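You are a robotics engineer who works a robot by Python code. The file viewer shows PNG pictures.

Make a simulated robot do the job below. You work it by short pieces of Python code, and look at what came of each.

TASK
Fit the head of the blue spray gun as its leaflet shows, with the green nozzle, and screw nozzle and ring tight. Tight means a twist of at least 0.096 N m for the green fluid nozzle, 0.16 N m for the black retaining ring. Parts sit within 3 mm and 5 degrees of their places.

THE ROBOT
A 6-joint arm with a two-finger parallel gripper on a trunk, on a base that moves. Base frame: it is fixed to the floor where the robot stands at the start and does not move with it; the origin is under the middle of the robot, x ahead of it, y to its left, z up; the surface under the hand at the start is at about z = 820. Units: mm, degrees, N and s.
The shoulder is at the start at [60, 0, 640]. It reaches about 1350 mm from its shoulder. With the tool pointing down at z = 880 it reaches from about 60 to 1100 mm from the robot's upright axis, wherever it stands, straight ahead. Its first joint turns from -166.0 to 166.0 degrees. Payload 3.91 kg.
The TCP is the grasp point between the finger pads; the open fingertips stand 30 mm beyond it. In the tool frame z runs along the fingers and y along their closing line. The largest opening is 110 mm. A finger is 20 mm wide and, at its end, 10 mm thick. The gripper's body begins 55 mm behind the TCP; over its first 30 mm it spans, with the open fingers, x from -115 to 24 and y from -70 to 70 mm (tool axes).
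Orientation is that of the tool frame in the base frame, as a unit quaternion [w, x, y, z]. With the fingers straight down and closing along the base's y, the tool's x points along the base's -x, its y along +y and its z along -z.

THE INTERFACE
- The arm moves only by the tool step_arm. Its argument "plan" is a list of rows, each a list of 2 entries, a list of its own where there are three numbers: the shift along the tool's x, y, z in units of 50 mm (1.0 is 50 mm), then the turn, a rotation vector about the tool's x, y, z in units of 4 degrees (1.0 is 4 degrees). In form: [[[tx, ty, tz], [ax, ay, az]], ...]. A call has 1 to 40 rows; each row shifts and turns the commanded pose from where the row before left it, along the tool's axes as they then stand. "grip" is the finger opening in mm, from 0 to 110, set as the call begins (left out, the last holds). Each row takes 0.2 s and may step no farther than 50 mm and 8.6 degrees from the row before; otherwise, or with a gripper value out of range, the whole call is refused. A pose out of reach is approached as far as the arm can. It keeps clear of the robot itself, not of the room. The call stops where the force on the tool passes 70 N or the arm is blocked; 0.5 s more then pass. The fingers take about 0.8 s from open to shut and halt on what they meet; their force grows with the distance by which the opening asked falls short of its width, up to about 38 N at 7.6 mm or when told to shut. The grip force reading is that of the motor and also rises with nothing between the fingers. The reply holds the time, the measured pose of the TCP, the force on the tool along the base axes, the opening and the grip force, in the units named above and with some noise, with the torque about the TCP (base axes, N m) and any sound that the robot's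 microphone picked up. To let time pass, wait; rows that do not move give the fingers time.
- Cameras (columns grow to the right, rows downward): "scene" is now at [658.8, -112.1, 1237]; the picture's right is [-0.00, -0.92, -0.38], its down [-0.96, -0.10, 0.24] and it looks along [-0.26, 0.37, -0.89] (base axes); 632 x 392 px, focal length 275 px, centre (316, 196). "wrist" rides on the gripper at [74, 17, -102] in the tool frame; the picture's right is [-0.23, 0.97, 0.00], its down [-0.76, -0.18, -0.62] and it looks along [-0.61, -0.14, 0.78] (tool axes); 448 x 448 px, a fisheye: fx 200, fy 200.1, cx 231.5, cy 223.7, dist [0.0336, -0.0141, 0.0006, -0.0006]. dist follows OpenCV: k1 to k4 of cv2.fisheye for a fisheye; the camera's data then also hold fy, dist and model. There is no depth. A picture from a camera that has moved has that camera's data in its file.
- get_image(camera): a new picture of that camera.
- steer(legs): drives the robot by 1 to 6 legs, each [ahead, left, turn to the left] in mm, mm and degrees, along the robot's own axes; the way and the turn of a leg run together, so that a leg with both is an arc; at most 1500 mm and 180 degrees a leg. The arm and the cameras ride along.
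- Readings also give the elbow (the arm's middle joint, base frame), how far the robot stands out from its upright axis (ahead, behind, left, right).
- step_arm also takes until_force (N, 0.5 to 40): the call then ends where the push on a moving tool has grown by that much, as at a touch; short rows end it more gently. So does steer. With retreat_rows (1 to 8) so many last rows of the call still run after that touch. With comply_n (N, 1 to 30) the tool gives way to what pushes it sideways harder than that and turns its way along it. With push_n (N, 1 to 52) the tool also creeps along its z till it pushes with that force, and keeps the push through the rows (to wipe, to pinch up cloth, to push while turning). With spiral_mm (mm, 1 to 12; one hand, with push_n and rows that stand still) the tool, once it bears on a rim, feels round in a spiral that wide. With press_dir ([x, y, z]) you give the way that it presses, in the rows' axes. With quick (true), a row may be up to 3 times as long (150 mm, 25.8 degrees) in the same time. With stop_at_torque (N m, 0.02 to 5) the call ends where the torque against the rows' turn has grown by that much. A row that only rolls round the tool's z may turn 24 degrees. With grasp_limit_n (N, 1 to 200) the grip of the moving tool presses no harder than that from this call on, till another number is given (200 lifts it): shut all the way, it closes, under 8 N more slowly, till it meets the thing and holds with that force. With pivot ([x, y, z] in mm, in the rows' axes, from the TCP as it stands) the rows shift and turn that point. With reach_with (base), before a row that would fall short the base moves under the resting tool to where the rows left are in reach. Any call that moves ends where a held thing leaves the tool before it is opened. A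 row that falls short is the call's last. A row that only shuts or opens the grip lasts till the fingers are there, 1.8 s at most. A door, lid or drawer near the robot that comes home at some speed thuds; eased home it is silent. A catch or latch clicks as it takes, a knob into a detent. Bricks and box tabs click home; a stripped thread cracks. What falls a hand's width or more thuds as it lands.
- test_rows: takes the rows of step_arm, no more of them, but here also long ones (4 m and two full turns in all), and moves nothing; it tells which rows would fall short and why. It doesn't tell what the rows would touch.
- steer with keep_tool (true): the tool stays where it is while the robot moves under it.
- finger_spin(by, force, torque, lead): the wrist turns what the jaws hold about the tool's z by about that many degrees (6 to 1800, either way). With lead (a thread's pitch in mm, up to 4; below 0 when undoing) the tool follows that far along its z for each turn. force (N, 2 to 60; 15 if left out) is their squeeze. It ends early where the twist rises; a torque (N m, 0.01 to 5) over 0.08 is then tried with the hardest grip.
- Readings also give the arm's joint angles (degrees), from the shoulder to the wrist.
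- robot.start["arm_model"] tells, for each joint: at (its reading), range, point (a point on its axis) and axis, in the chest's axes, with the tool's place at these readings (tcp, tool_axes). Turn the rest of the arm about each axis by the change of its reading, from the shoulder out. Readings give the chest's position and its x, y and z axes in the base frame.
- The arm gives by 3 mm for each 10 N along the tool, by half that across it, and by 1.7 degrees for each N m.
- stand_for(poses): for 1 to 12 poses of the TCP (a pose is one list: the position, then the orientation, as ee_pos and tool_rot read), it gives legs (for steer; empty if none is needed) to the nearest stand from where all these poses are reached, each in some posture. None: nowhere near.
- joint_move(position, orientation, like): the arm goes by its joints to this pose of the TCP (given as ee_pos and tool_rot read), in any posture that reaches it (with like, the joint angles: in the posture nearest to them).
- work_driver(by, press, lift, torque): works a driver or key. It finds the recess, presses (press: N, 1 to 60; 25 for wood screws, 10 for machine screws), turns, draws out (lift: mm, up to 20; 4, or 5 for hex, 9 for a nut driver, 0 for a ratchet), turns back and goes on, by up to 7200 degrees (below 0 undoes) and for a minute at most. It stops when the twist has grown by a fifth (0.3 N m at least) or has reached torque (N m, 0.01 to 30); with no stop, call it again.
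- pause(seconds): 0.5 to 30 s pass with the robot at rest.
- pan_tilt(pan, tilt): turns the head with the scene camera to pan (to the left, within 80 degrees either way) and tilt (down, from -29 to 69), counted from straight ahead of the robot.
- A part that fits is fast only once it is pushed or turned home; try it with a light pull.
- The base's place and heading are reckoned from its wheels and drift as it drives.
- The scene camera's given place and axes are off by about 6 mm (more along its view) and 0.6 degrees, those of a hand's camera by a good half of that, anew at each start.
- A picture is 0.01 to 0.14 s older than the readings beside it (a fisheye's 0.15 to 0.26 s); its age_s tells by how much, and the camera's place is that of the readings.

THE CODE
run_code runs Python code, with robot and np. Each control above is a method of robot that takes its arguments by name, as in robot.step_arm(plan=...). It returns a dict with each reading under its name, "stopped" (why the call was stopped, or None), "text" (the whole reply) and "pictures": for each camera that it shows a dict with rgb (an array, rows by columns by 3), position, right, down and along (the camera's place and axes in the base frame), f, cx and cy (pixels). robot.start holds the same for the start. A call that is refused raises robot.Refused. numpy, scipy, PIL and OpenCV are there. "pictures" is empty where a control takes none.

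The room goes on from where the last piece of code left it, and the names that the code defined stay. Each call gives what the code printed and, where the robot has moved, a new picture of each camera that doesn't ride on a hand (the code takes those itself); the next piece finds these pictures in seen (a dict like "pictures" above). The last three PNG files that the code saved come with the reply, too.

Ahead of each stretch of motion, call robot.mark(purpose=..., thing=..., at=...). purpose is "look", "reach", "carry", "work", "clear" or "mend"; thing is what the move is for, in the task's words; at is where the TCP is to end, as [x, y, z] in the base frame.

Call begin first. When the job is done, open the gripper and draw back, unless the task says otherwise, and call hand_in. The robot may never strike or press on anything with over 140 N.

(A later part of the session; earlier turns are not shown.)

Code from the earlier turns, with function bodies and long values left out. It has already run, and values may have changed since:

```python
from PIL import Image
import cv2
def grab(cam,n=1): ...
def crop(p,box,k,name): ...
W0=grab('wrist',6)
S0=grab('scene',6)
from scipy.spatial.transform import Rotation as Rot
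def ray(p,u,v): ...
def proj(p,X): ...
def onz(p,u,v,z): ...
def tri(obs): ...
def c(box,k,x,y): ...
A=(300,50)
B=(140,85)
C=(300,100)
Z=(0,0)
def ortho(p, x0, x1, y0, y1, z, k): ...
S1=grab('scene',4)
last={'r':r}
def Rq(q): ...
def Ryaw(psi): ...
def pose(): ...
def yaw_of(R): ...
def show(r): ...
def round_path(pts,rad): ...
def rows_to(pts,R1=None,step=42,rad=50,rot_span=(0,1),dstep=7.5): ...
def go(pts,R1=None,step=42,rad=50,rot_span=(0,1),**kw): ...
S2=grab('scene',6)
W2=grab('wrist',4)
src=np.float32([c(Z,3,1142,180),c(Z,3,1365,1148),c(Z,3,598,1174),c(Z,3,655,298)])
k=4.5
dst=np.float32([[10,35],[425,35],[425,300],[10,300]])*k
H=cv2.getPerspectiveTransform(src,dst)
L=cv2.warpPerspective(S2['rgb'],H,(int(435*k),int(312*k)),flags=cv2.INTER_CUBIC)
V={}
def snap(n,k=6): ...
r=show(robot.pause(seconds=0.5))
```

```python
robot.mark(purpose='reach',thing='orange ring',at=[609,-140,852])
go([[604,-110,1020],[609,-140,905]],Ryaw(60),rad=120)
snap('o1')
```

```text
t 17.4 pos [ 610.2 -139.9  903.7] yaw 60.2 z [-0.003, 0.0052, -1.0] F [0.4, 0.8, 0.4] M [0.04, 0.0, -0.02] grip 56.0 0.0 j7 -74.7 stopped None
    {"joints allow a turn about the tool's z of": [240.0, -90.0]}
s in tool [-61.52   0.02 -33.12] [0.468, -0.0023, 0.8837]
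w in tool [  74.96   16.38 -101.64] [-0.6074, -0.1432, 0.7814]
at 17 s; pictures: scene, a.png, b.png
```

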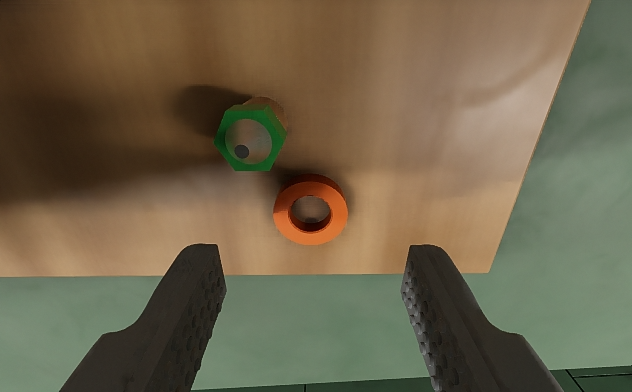

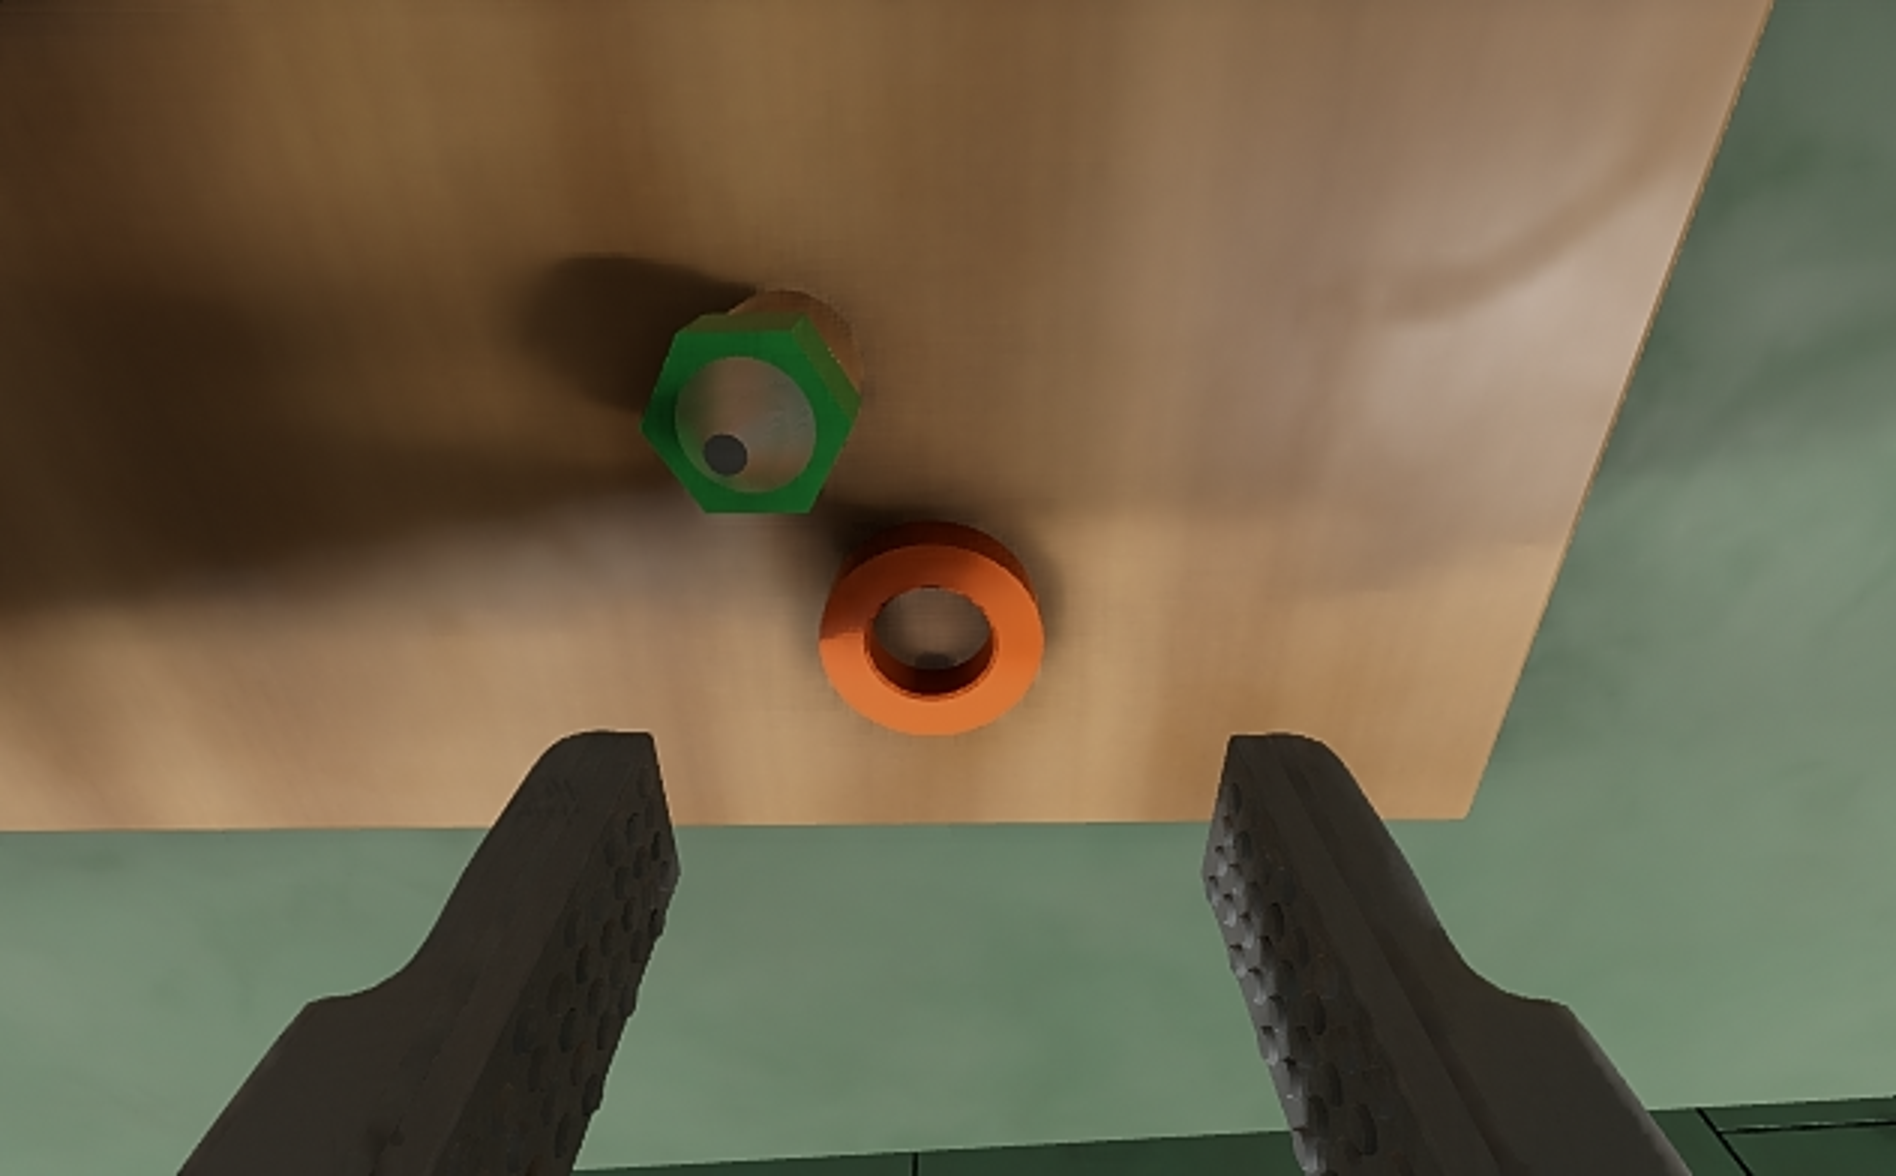

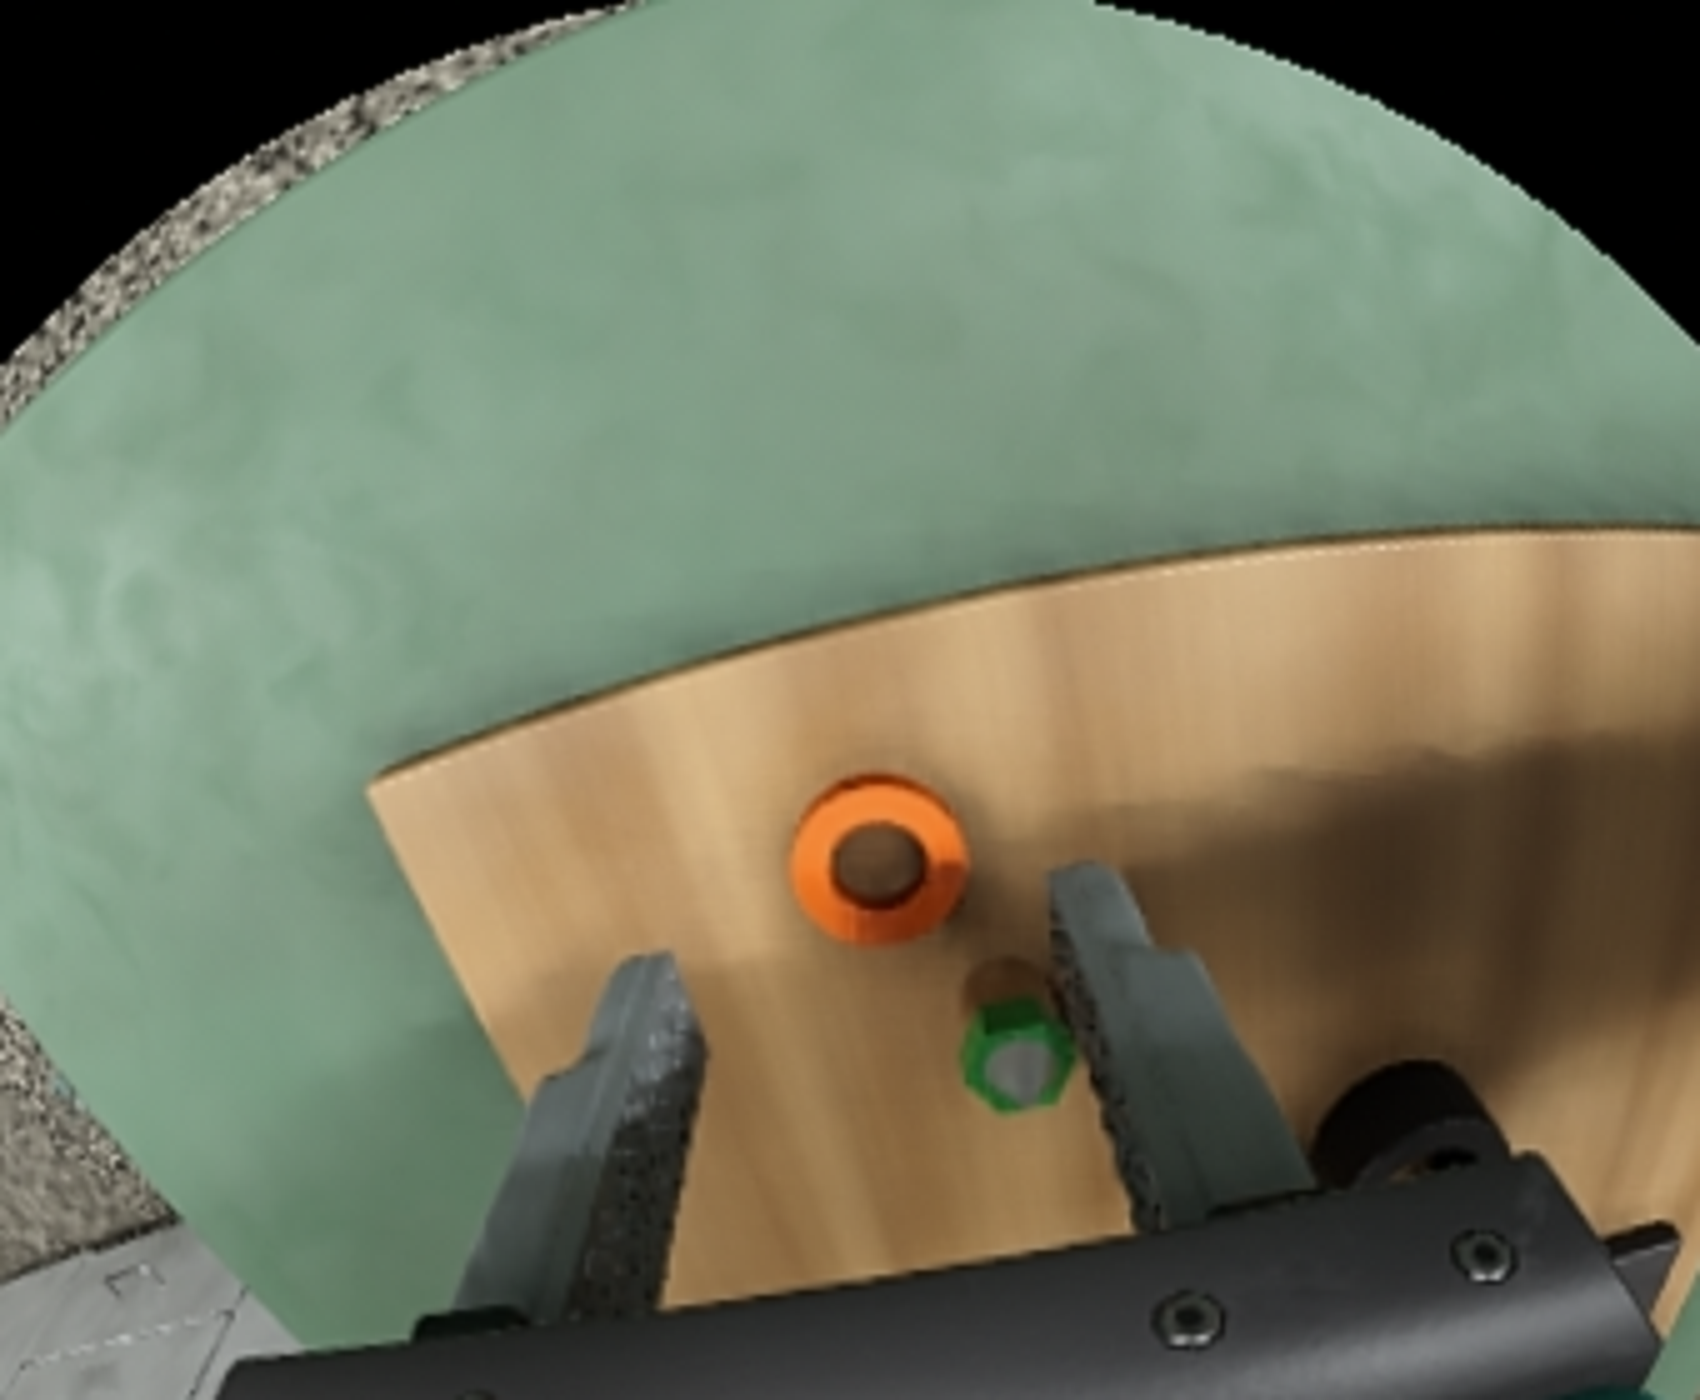

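```python
from PIL import ImageDraw
def tiles(items,name,half=8,k=16,cols=6,gain=1.0):
    n=len(items); S=(2*half+1)*k; im=Image.new('RGB',(cols*(S+4),((n+cols-1)//cols)*(S+4)),'white'); d=ImageDraw.Draw(im)
    for i,(lab,p,(u,v)) in enumerate(items):
        M=np.array([[1/k,0,u-(S-1)/2/k],[0,1/k,v-(S-1)/2/k]])
        t=cv2.warpAffine(p['rgb'],M,(S,S),flags=cv2.INTER_CUBIC|cv2.WARP_INVERSE_MAP)
        t=np.clip(t*gain,0,255).astype(np.uint8)
        x0=(i%cols)*(S+4); y0=(i//cols)*(S+4); im.paste(Image.fromarray(t),(x0,y0))
        cx,cy=x0+S/2,y0+S/2; d.ellipse([cx-2,cy-2,cx+2,cy+2],fill='red'); d.text((x0+3,y0+3),lab,fill='yellow')
    im.save(name)
P={'W0':W0,'S0':S0,'S1':S1,'W2':W2,'ps':V['pass']['s'],'pw':V['pass']['w'],'os':V['o1']['s'],'ow':V['o1']['w']}
Wb=(60,0)
OBS={
'gun':{'W0':c(A,9,962,778),'S0':c(B,8,224,560),'S1':c(Z,3,1069,735),'ps':c((380,120),12,708,785),'pw':c((155,155),20,522,662)},
'peg':{'W0':c(A,9,162,455),'S0':c(B,8,1398,783),'S1':c(Z,3,1530,862),'pw':c(Wb,5,508,335)},
'pl1':{'W0':c(A,9,165,608),'S0':c(B,8,1420,582),'S1':c(Z,3,1544,775),'ps':c(Z,3,1251,704),'pw':c(Wb,5,402,424)},
'pl2':{'W0':c(A,9,686,893),'S0':c(B,8,658,88),'S1':c(Z,3,1205,565),'ps':c(Z,3,1373,98),'W2':c(Z,3,157,497)},
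'pl3':{'W0':c(A,9,840,567),'ps':c(Z,3,926,101),'pw':c(Wb,5,918,868),'W2':c(Z,3,244,437)},
'pl4':{'W0':c(A,9,322,215),'S0':c(B,8,1168,1048),'S1':c(Z,3,1405,963),'ps':c(Z,3,937,707),'pw':c(Wb,5,768,289)},
'b1':{'W0':c(Z,3,640,490),'S0':c(Z,3,1603,333),'os':c(Z,3,1466,818),'ow':c(Wb,5,366,790)},
'b2':{'W0':c(Z,3,759,86),'S0':c(Z,3,1135,890),'ps':c(Z,3,886,1020)},
'b3':{'W0':c(A,9,1056,655),'S0':c(B,8,161,415),'S1':c(Z,3,1018,661),'pw':c(Wb,5,1047,1089),'W2':c(Z,3,349,553)},
'b4':{'S1':c(Z,3,1201,207),'pw':c(Wb,5,369,1224),'W2':c(Z,3,139,650)},
'orange':{'W0':c(Z,3,718,402),'S0':c(C,8,1215,477),'os':c(Z,3,931,643),'ow':c(Wb,5,879,866)},
'green':{'W0':c(Z,3,777,401),'S0':c(C,8,938,467),'os':c(Z,3,725,455),'ow':c(Wb,5,1027,1093)},
'red':{'W0':c(Z,3,886,438),'S0':c(C,8,465,180),'S1':c(Z,3,1750,669),'ps':c(Z,3,1469,813),'pw':c(Wb,5,137,452)},
'black':{'W0':c(Z,3,891,314),'S0':c(C,8,362,700),'S1':c(Z,3,1688,908),'pw':c(Wb,5,358,237)},
'tc':{'W0':c(Z,3,564,34),'S0':c(Z,3,1352,1067),'ps':c(Z,3,868,1154)},
}
FING={('os',-1,1):c(Z,3,652,733),('os',1,1):c(Z,3,680,875),('os',-1,-1):c(Z,3,1231,736),('os',1,-1):c(Z,3,1202,877),
('ow',1,-1):c(Wb,5,670,952),('ow',-1,-1):c(Wb,5,706,1050),('ow',1,1):c(Wb,5,1047,873),('ow',-1,1):c(Wb,5,1055,965),
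('W0',1,-1):c(Z,3,489,593),('W0',-1,-1):c(Z,3,515,645),('W0',1,1):c(Z,3,917,505),('W0',-1,1):c(Z,3,915,562)}
it=[(f'{n} {v}',P[v],uv) for n,o in OBS.items() for v,uv in o.items()]
tiles(it[:32],'a.png',half=6,k=16,cols=8); tiles(it[32:],'b.png',half=6,k=16,cols=8)
tiles([(str(k),P[k[0]],uv) for k,uv in FING.items()]+[(str(k),P['pw'],uv) for k,uv in FING.items() if k[0]=='ow'],'c.png',half=10,cols=4)
```

```text
at 17 s; pictures: a.png, b.png, c.png
```

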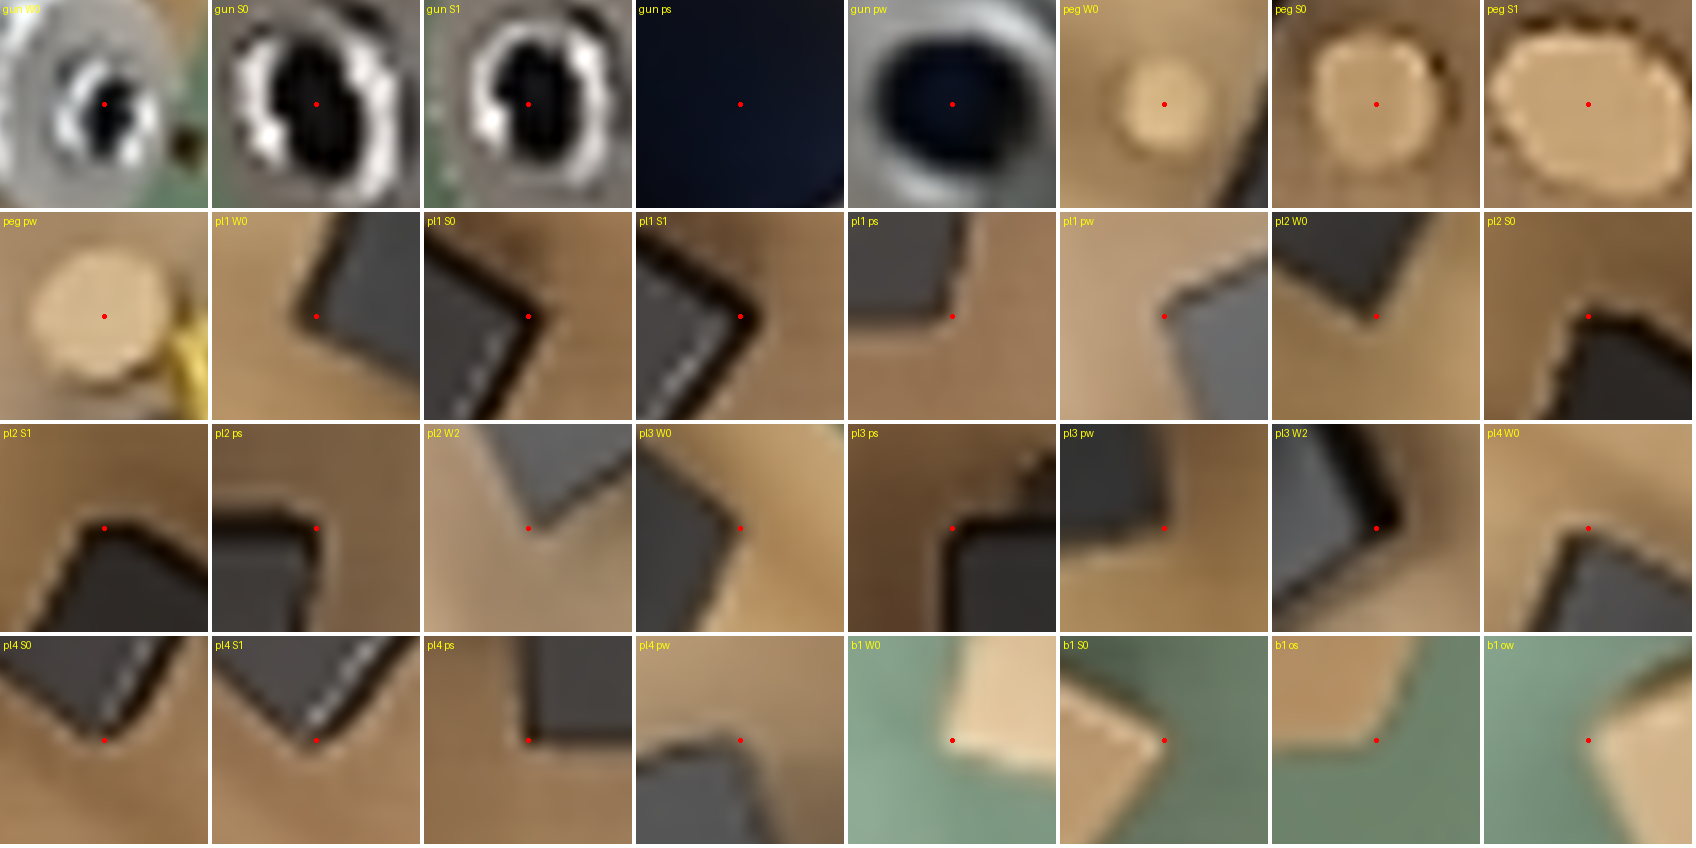

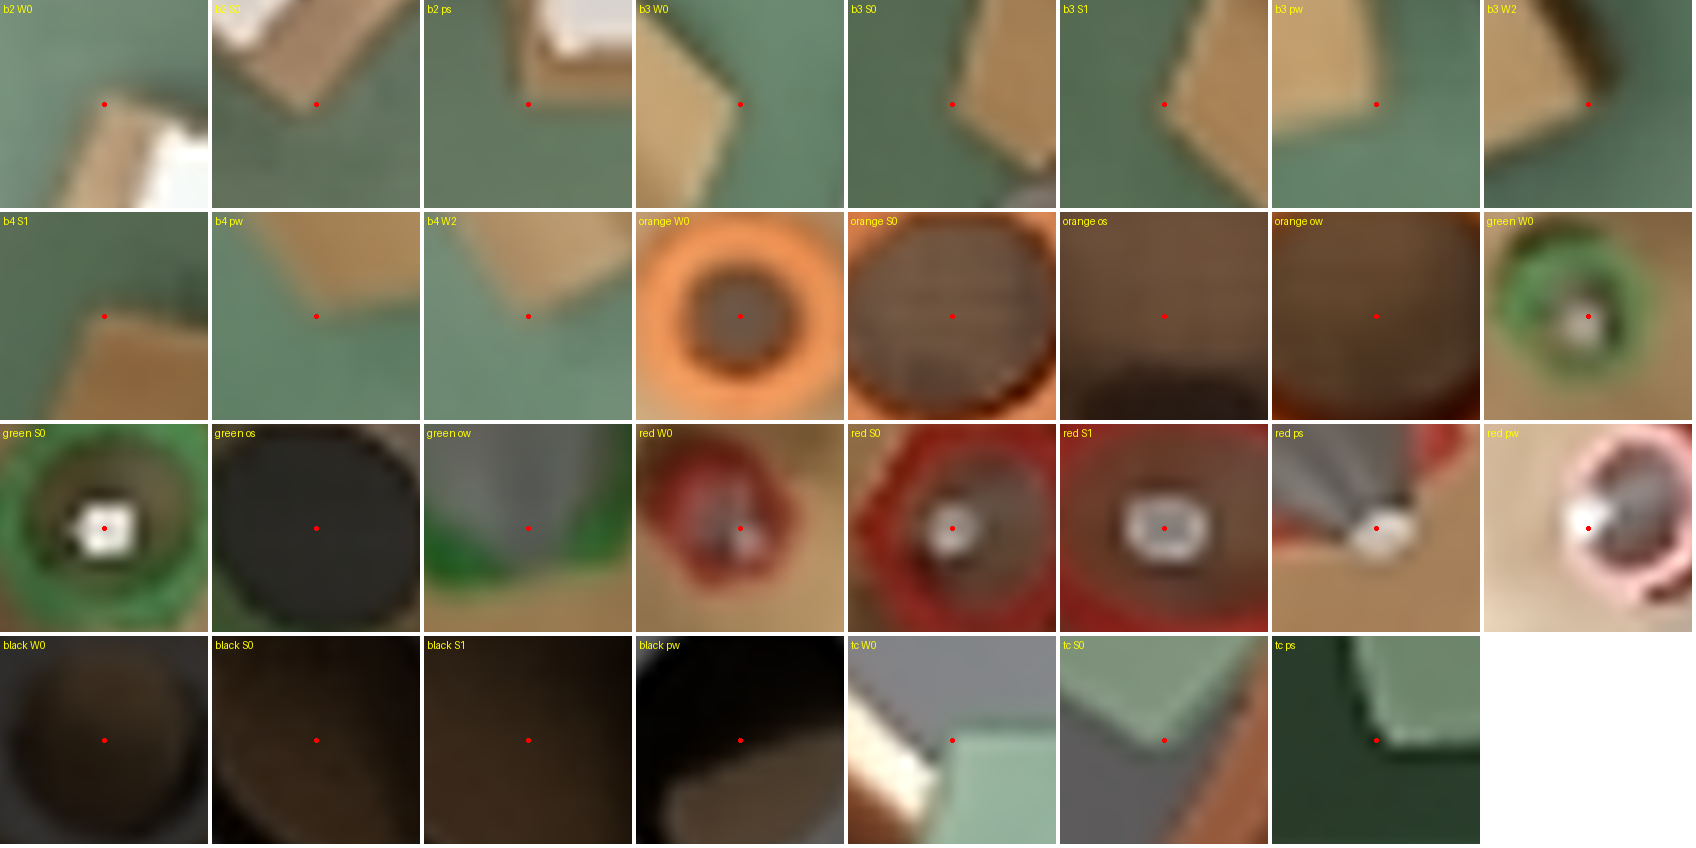

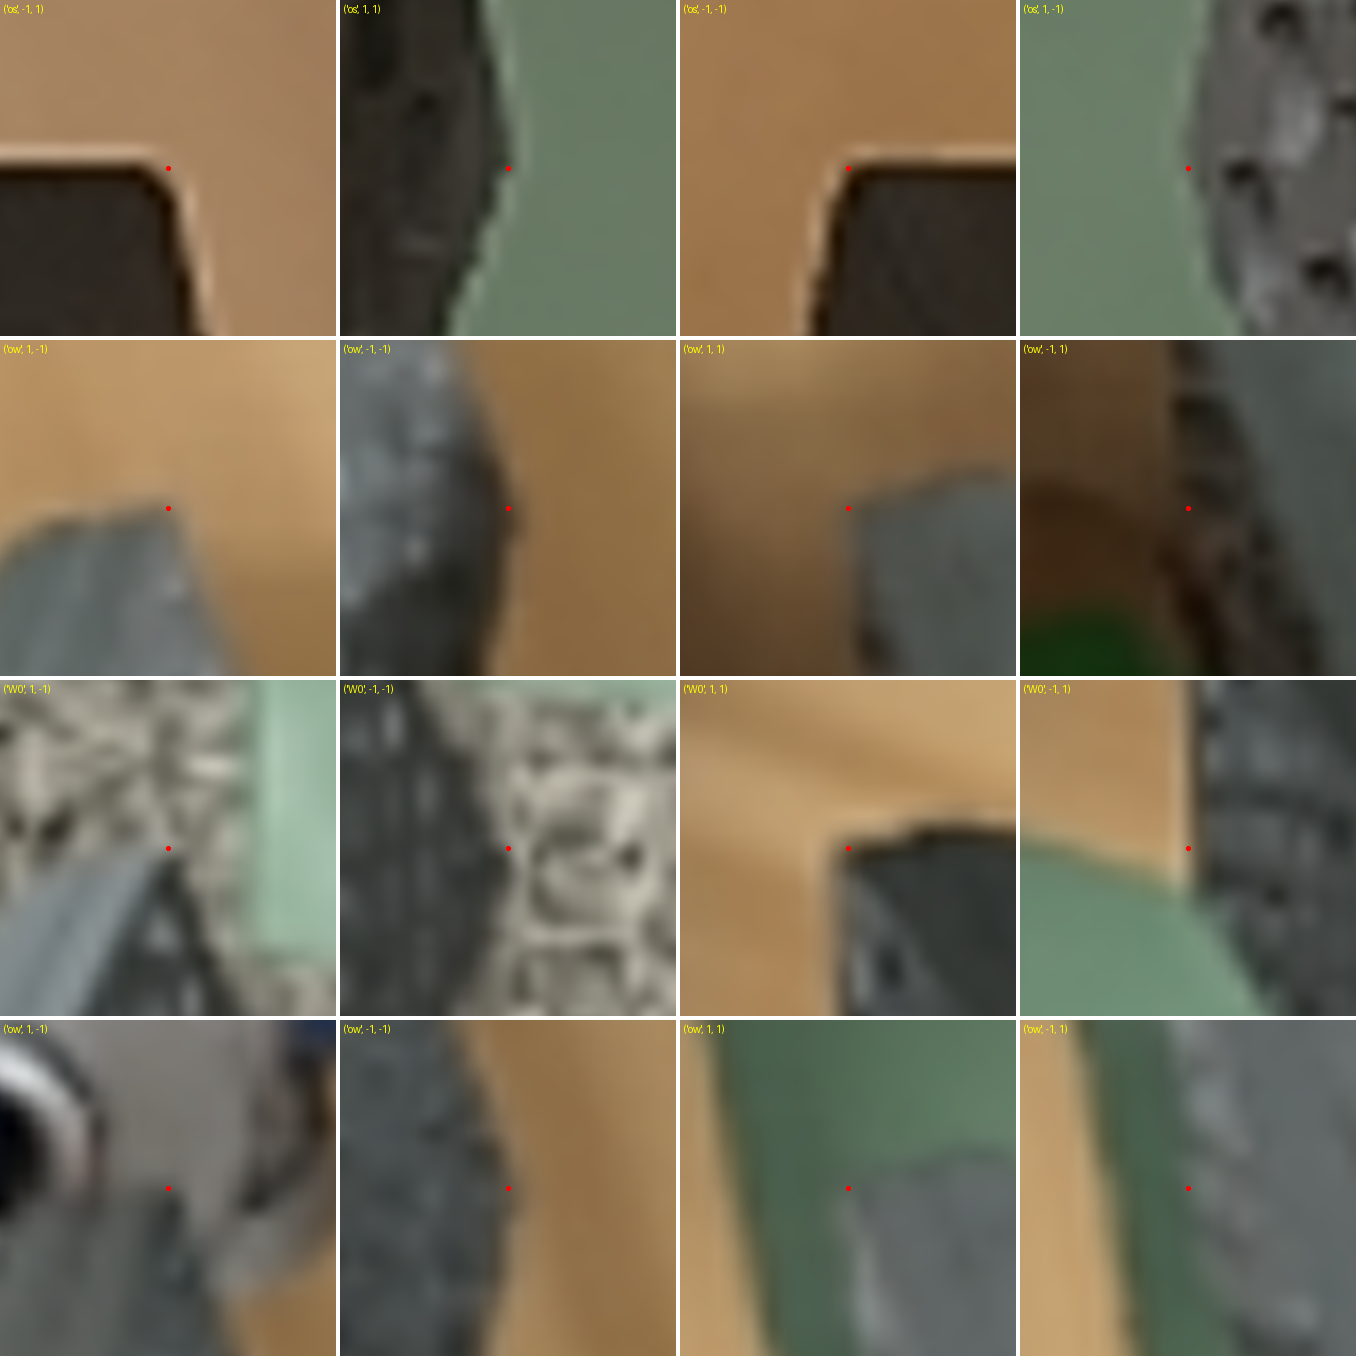

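```python
from scipy.optimize import least_squares
ST={'0':(np.array([574.5,-151.3,1198.7]),Rq([-0.002,-0.001,1,0])),'1':(np.array([574.7,-150.8,1198.5]),Rq([-0.002,-0.001,1,0.001])),
    'p':(V['pass']['p'],V['pass']['R']),'o':(V['o1']['p'],V['o1']['R'])}
def camR(p): return Rot.from_matrix(np.stack([p['right'],p['down'],p['along']],1))
Rw_n=ST['o'][1].inv()*camR(P['ow']); tw_n=np.array([74.,17,-102])
ST['2']=(np.array([360.2,502.9,1094.5]),camR(W2)*Rw_n.inv())
VS={'W0':'0','S0':'0','S1':'1','W2':'2','ps':'p','pw':'p','os':'o','ow':'o'}
Rs_n=ST['o'][1].inv()*camR(P['os']); ts_n=tw_n+ST['o'][1].inv().apply(P['os']['position']-P['ow']['position'])
NOM={}
for v in P:
    p,R=ST[VS[v]]
    NOM[v]=(tw_n,Rw_n) if P[v].get('model') else ((ts_n,Rs_n) if v in('ps','os') else (R.inv().apply(P[v]['position']-p),R.inv()*camR(P[v])))
def mk(base,t,R):
    q=dict(base); M=R.as_matrix(); q.update(position=t,right=M[:,0],down=M[:,1],along=M[:,2])
    if not q.get('model'): q['cx']=315.5;q['cy']=195.5
    return q
GAP={'os':56,'ow':56,'W0':109.9}
def BA(sp=1.0,sr=0.2,verbose=True):
    names=list(OBS); sts=list(ST)
    X0=[tri([(P[v],*uv) for v,uv in OBS[n].items()])[0] for n in names]
    def unpack(x):
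        cw,cs,hd,fg=x[:6],x[6:12],x[12:18],x[18:20]; i=20
        sc=dict(zip(sts,x[i:i+6*len(sts)].reshape(-1,6))); i+=6*len(sts)
        return cw,cs,hd,fg,sc,dict(zip(names,x[i:].reshape(-1,3)))
    def cams(x):
        cw,cs,hd,fg,sc,X=unpack(x); T={};Wd={}
        for v in P:
            t,R=NOM[v]; cc=cw if P[v].get('model') else cs
            t2=t+R.apply(cc[:3]); R2=R*Rot.from_rotvec(np.radians(cc[3:]))
            if v in('S0','S1'): R2=R2*Rot.from_rotvec(np.radians(hd[:3] if v=='S0' else hd[3:]))
            T[v]=mk(P[v],t2,R2); p,Rt=ST[VS[v]]; s=sc[VS[v]]; Rt=Rot.from_rotvec(np.radians(s[3:]))*Rt
            Wd[v]=mk(P[v],p+s[:3]+Rt.apply(t2),Rt*R2)
        return T,Wd
    def res(x):
        cw,cs,hd,fg,sc,X=unpack(x); T,Wd=cams(x); r=[]
        for n in names:
            for v,uv in OBS[n].items(): r+=list((proj(Wd[v],X[n])-uv)/(0.8 if n.startswith('pl') else 0.45))
        for (v,sx,sy),uv in FING.items():
            near=(sx==-1)==(v=='os'); e=proj(T[v],[sx*(10+fg[0]),sy*(GAP[v]/2+fg[1]),30])-uv
            r+=[e[0]/0.5,e[1]/(0.5 if near else 1.5)]
        r+=list(cw[:3]/3)+list(cw[3:]/.4)+list(cs[:3]/6)+list(cs[3:]/.7)+list(hd/.15)+[fg[0]/1,fg[1]/.4]
        for s in sc.values(): r+=list(s[:3]/sp)+list(s[3:]/sr)
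        for g in (['b1','b2','b3','b4'],['pl1','pl2','pl3','pl4']):
            z=np.array([X[n][2] for n in g]); r+=list((z-z.mean())/0.7)
        return np.array(r)
    x0=np.r_[np.zeros(20+6*len(sts)),np.ravel(X0)]
    sol=least_squares(res,x0,loss='soft_l1',f_scale=1.5); cw,cs,hd,fg,sc,X=unpack(sol.x); T,Wd=cams(sol.x)
    sd=np.sqrt(np.diag(np.linalg.inv(sol.jac.T@sol.jac)))
    if verbose:
        print('rms',np.sqrt(np.mean(sol.fun**2)),'max',np.abs(sol.fun).max()); print('cw',cw,sd[:6],'\ncs',cs,sd[6:12],'\nhd',hd,'fg',fg)
        for k,s in sc.items(): print('st',k,s)
        for n in names: print(n,X[n],unpack(sd)[5][n])
    return T,Wd,X
TC,WC,X=BA()
print(TC['os']['position'],TC['ow']['position'])
for n in ('orange','green'): print(n,'in tool',tri([(TC[v],*OBS[n][v]) for v in ('os','ow')]))
for a,b in (('pl1','pl2'),('pl4','pl3'),('b1','b4'),('b2','b3')):
    d=X[b]-X[a]; print(np.linalg.norm(d),np.degrees(np.arctan2(d[1],d[0])))
```

```text
rms 0.634895012821522 max 3.175898390747875
cw [-0.89  0.68 -0.98 -0.12  0.04  0.45] [0.48 0.54 0.73 0.18 0.15 0.13] 
cs [ 0.36  2.49 -0.47 -0.14  0.36 -0.42] [0.28 0.34 0.59 0.18 0.15 0.13] 
hd [-0.11 -0.02  0.1  -0.02 -0.08  0.01] fg [-0.61  0.62]
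st 0 [ 0.07  1.19 -0.01  0.06 -0.02 -0.06]
st 1 [ 0.1   0.32 -0.1   0.12  0.05  0.04]
st p [-0.38 -0.57  0.51 -0.05  0.13  0.11]
st o [-0.08 -0.63 -0.76 -0.05  0.02 -0.02]
st 2 [ 0.29 -0.13  0.31 -0.06 -0.18 -0.03]
gun [612.38 194.   985.11] [0.79 0.82 0.85]
peg [558.57  55.17 833.56] [0.92 0.89 1.65]
pl1 [600.35  48.14 840.88] [0.98 0.95 1.32]
pl2 [695.5  221.98 841.05] [1.21 1.13 1.34]
pl3 [591.67 279.36 840.97] [1.14 1.19 1.38]
pl4 [496.24 105.66 840.83] [1.06 1.   1.33]
b1 [ 668.16 -220.21  831.11] [0.99 1.07 1.13]
b2 [373.65 -58.63 830.67] [1.27 1.08 1.29]
b3 [622.42 395.63 830.76] [1.35 1.59 1.24]
b4 [917.14 232.4  830.81] [2.04 1.61 1.34]
orange [ 607.99 -140.17  839.28] [0.83 0.86 1.1 ]
green [610.37 -99.4  866.1 ] [0.79 0.8  1.11]
red [654.08 -20.02 864.42] [0.85 0.81 1.32]
black [560.3   -1.82 851.73] [0.87 0.82 1.58]
tc [ 287.02 -179.45  817.3 ] [1.88 1.33 2.03]
[-60.5    0.29 -35.05] [  74.28   16.16 -103.19]
orange in tool (array([ 0.7 ,  2.1 , 63.48]), [0.4792908150967197, 0.4792908150967189])
green in tool (array([-35.75,  20.38,  36.97]), [0.3712641764867032, 0.3712641764866986])
198.17789760849968 61.306271763525665
198.18582006013125 61.21626710490872
516.5754217463995 61.18476227918418
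517.9230840941947 61.29337614344131
at 17 s; pictures: none, as the robot has not moved
```

```python
def tcam(n,cam):
    q=dict(TC['os' if cam=='s' else 'ow']); q['rgb']=V[n][cam]['rgb']; return q
def circ(cx,cy,z,r,n=90,ax=None):
    a=np.linspace(0,2*np.pi,n,endpoint=False); return np.stack([cx+r*np.cos(a),cy+r*np.sin(a),np.full(n,z)],1)
def overlay(p,curves,name,k=None,pad=12,gain=1.0,gamma=1.0):
    uv=[proj(p,cv) for cv in curves]; al=np.vstack(uv)
    box=(int(al[:,0].min()-pad),int(al[:,1].min()-pad),int(al[:,0].max()+pad),int(al[:,1].max()+pad))
    k=k or max(3,int(1100/max(box[2]-box[0],box[3]-box[1])))
    im=Image.fromarray(np.clip(255*(p['rgb']/255.)**gamma*gain,0,255).astype(np.uint8)).crop(box); im=im.resize((im.width*k,im.height*k),Image.BICUBIC); d=ImageDraw.Draw(im)
    for j,u in enumerate(uv):
        for x,y in u:
            x=(x+.5-box[0])*k; y=(y+.5-box[1])*k; d.ellipse([x-1.5,y-1.5,x+1.5,y+1.5],fill=['cyan','yellow','magenta','lime','red','white'][j%6])
    im.save(name); print(name,'box',box,'k',k)
def fitcirc(p,pts,z):
    Q=np.array([onz(p,*q,z) for q in pts])[:,:2]; A_=np.c_[2*Q,np.ones(len(Q))]; s=np.linalg.lstsq(A_,(Q**2).sum(1),rcond=None)[0]
    return np.array([s[0],s[1],z,np.sqrt(s[2]+s[0]**2+s[1]**2)])
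ts=tcam('o1','s'); tw=tcam('o1','w')
o=fitcirc(ts,[c(Z,3,*q) for q in [(819,642),(1044,642),(931,545),(931,735)]],63.5); print(o)
i=fitcirc(ts,[c(Z,3,*q) for q in [(864,642),(999,642),(931,585),(931,700)]],63.5); print(i)
cv=[circ(*o),circ(*i),circ(o[0],o[1],72.3,o[3])]
overlay(ts,cv,'a.png',gamma=.7); overlay(tw,cv,'b.png')
for z in (45,46,47):
    hx=np.array([onz(ts,*c(Z,3,*q),z) for q in [(676,332),(793,330),(853,424),(809,513),(706,513),(640,426)]]); print(z,hx.mean(0),np.linalg.norm(hx-hx.mean(0),axis=1),np.degrees(np.arctan2(*(hx-hx.mean(0))[:,[1,0]].T)))
ps=WC['ps']; Bx=(380,120)
for z in (977,978,979,980): print(fitcirc(ps,[c(Bx,12,*q) for q in [(203,790),(760,297),(1120,600),(590,1115),(400,430),(960,960)]],z))
print(fitcirc(ps,[c(Bx,12,*q) for q in [(540,820),(735,636),(878,750),(680,935)]],985.1),fitcirc(ps,[c(Bx,12,*q) for q in [(502,830),(745,598),(915,745),(670,962)]],985.1))
```

```text
[ 1.26  1.54 63.5  15.73]
[ 1.05  1.55 63.5   9.49]
a.png box (260, 160, 359, 256) k 11
b.png box (204, 140, 263, 199) k 18
45 [-35.94  19.71  45.  ] [10.7  10.76 10.59 10.82 10.73 10.58] [ 147.89 -150.23  -91.7   -30.89   29.15   89.65]
46 [-35.64  19.95  46.  ] [10.83 10.9  10.73 10.96 10.86 10.71] [ 147.89 -150.23  -91.7   -30.89   29.15   89.65]
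47 [-35.33  20.2   47.  ] [10.97 11.03 10.86 11.09 11.   10.84] [ 147.89 -150.23  -91.7   -30.89   29.15   89.65]
[612.89 191.79 977.    17.86]
[612.7  192.43 978.    17.71]
[612.51 193.08 979.    17.56]
[612.31 193.73 980.    17.41]
[612.28 193.89 985.1    6.21] [612.29 194.07 985.1    7.56]
at 17 s; pictures: a.png, b.png
```

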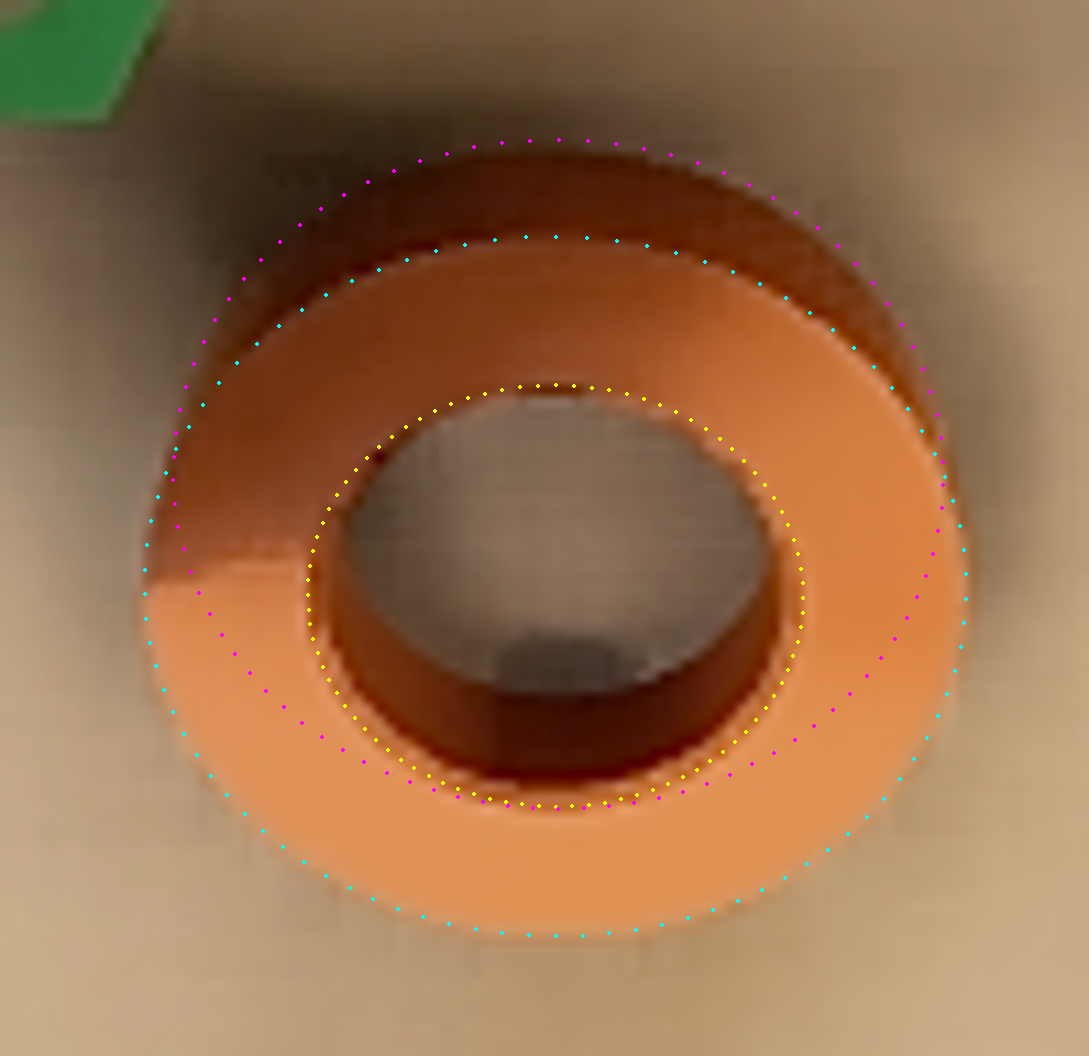

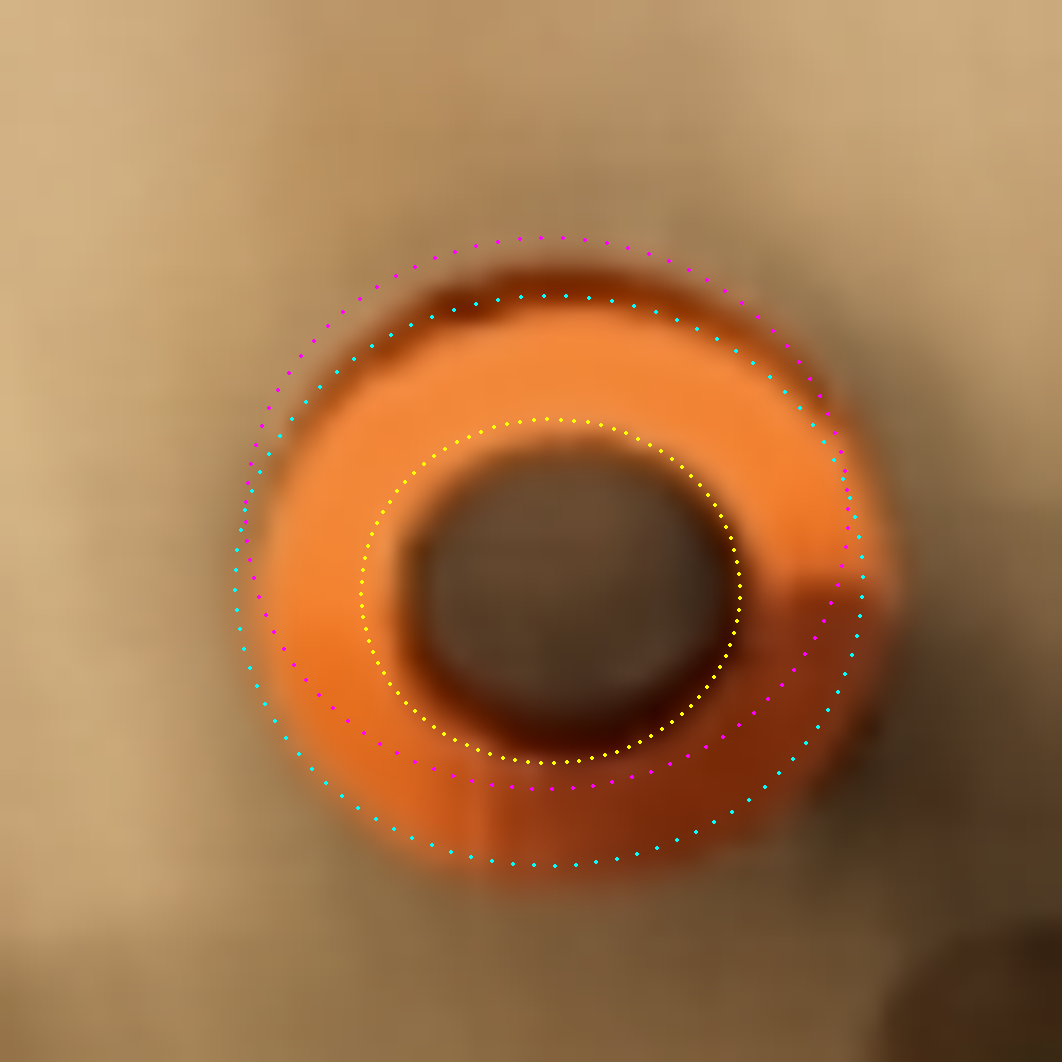

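```python
p,R=pose(); T=p+R.apply([1.0,1.8,39.3]); print(T)
robot.mark(purpose='reach',thing='orange ring',at=T.tolist())
go([T],Ryaw(60),step=12,until_force=6,grip=44)
snap('o2')
ts=tcam('o2','s'); tw=tcam('o2','w')
cv=[circ(0,0,23.8,15.73),circ(0,0,23.8,9.5),circ(0,0,31.8,15.73)]
overlay(ts,cv,'a.png',gamma=.7,pad=40); overlay(tw,cv,'b.png',pad=25)
```

```text
[ 608.02 -139.67  864.41]
t 19.7 pos [ 607.4 -139.4  862.2] yaw 60.3 z [0.0045, 0.0003, -1.0] F [0.3, -0.4, 0.0] M [-0.01, 0.04, 0.02] grip 43.6 0.0 j7 -74.6 stopped None
    {"joints allow a turn about the tool's z of": [240.0, -90.0]}
s in tool [-62.15  -0.71 -34.35] [0.4679, 0.0009, 0.8838]
w in tool [  73.65   15.67 -101.84] [-0.6068, -0.1418, 0.7821]
a.png box (219, 183, 407, 359) k 5
b.png box (186, 147, 279, 238) k 11
at 20 s; pictures: scene, a.png, b.png
```

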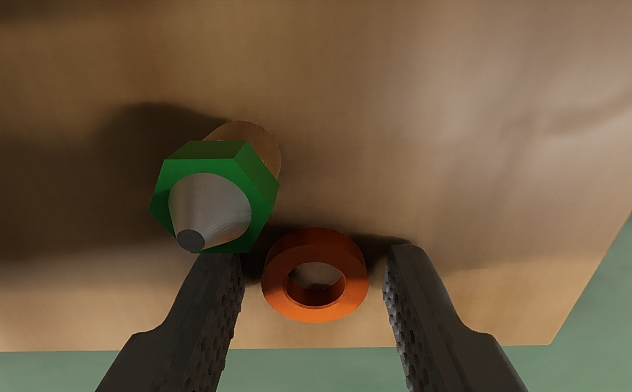

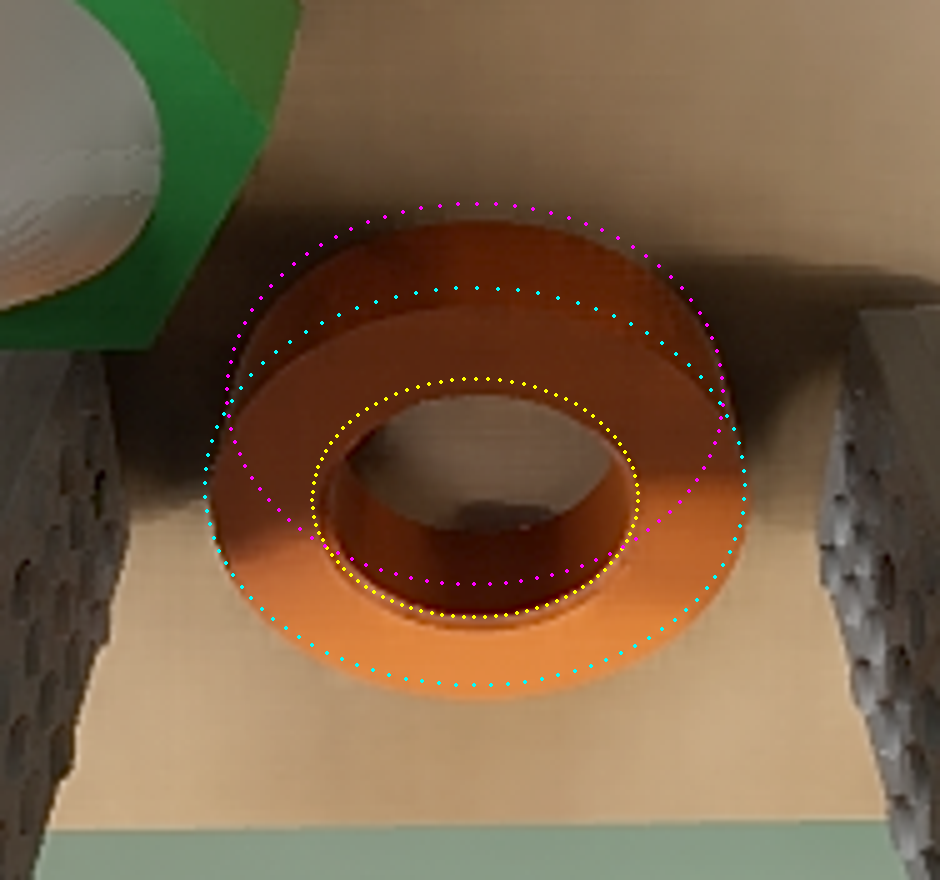

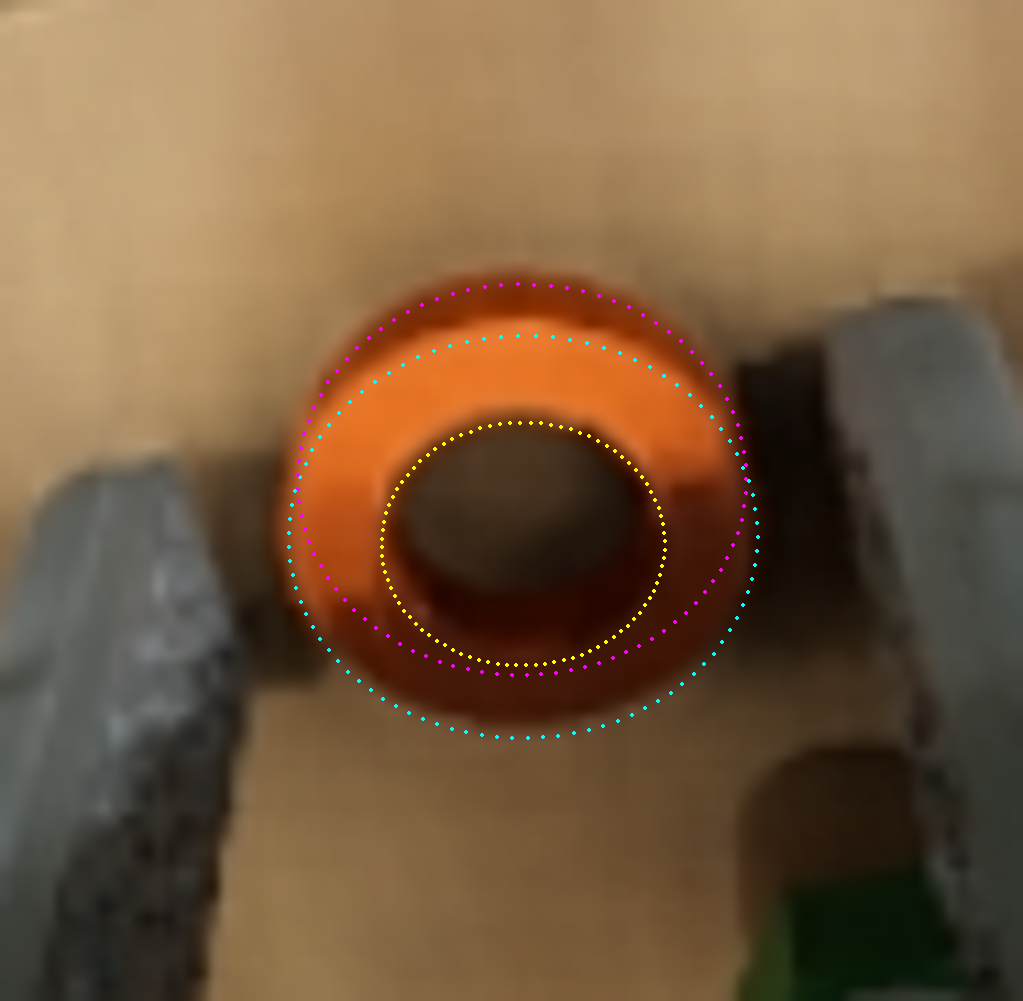

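```python
for n in ('pass','o1','o2'):
    q=V[n]['w']; Rt=camR(q)*Rw_n.inv(); pt=q['position']-Rt.apply(tw_n); print(n,pt,pt-V[n]['p'],Rt.as_matrix()[:,2].round(4).tolist(),yaw_of(Rt), Rt.inv().apply(V[n]['s']['position']-pt))
robot.mark(purpose='reach',thing='orange ring',at=T.tolist())
ZR=[[0,0,0],[0,0,0]]
show(robot.step_arm(plan=[ZR],grip=0,grasp_limit_n=16))
snap('o3')
ts=tcam('o3','s'); tw=tcam('o3','w')
cv=[circ(1.4,0,23.8,15.73),circ(1.4,0,23.8,9.5),circ(1.4,0,31.8,15.73)]
overlay(ts,cv,'a.png',gamma=.7,pad=20); overlay(tw,cv,'b.png',pad=15)
```

```text
pass [ 561.48  214.5  1061.14] [ 0.88 -1.8   1.04] [-0.0011, -0.0019, -1.0] 60.232466543577964 [-62.53   1.11 -33.4 ]
o1 [ 610.26 -141.04  903.34] [ 0.06 -1.14 -0.36] [-0.003, 0.0052, -1.0] 60.15760410787716 [-62.48   0.64 -33.47]
o2 [ 608.51 -139.72  861.95] [ 1.11 -0.32 -0.25] [0.0007, 0.0021, -1.0] 60.08572627462289 [-61.87   0.74 -34.61]
t 20.8 pos [ 607.4 -139.1  861.7] yaw 59.7 z [0.0025, 0.0037, -1.0] F [-0.5, -0.3, 1.2] M [-0.01, -0.02, 0.01] grip 30.5 14.4 j7 -74.2 stopped None
    {'mean force': [0.01, 0.11, 0.17], "joints allow a turn about the tool's z of": [240.0, -90.0]}
s in tool [-62.17  -0.54 -34.32] [0.47, -0.0008, 0.8827]
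w in tool [  73.94   15.97 -102.54] [-0.6064, -0.1427, 0.7823]
a.png box (239, 207, 387, 342) k 7
b.png box (196, 155, 269, 227) k 15
at 21 s; pictures: scene, a.png, b.png
```

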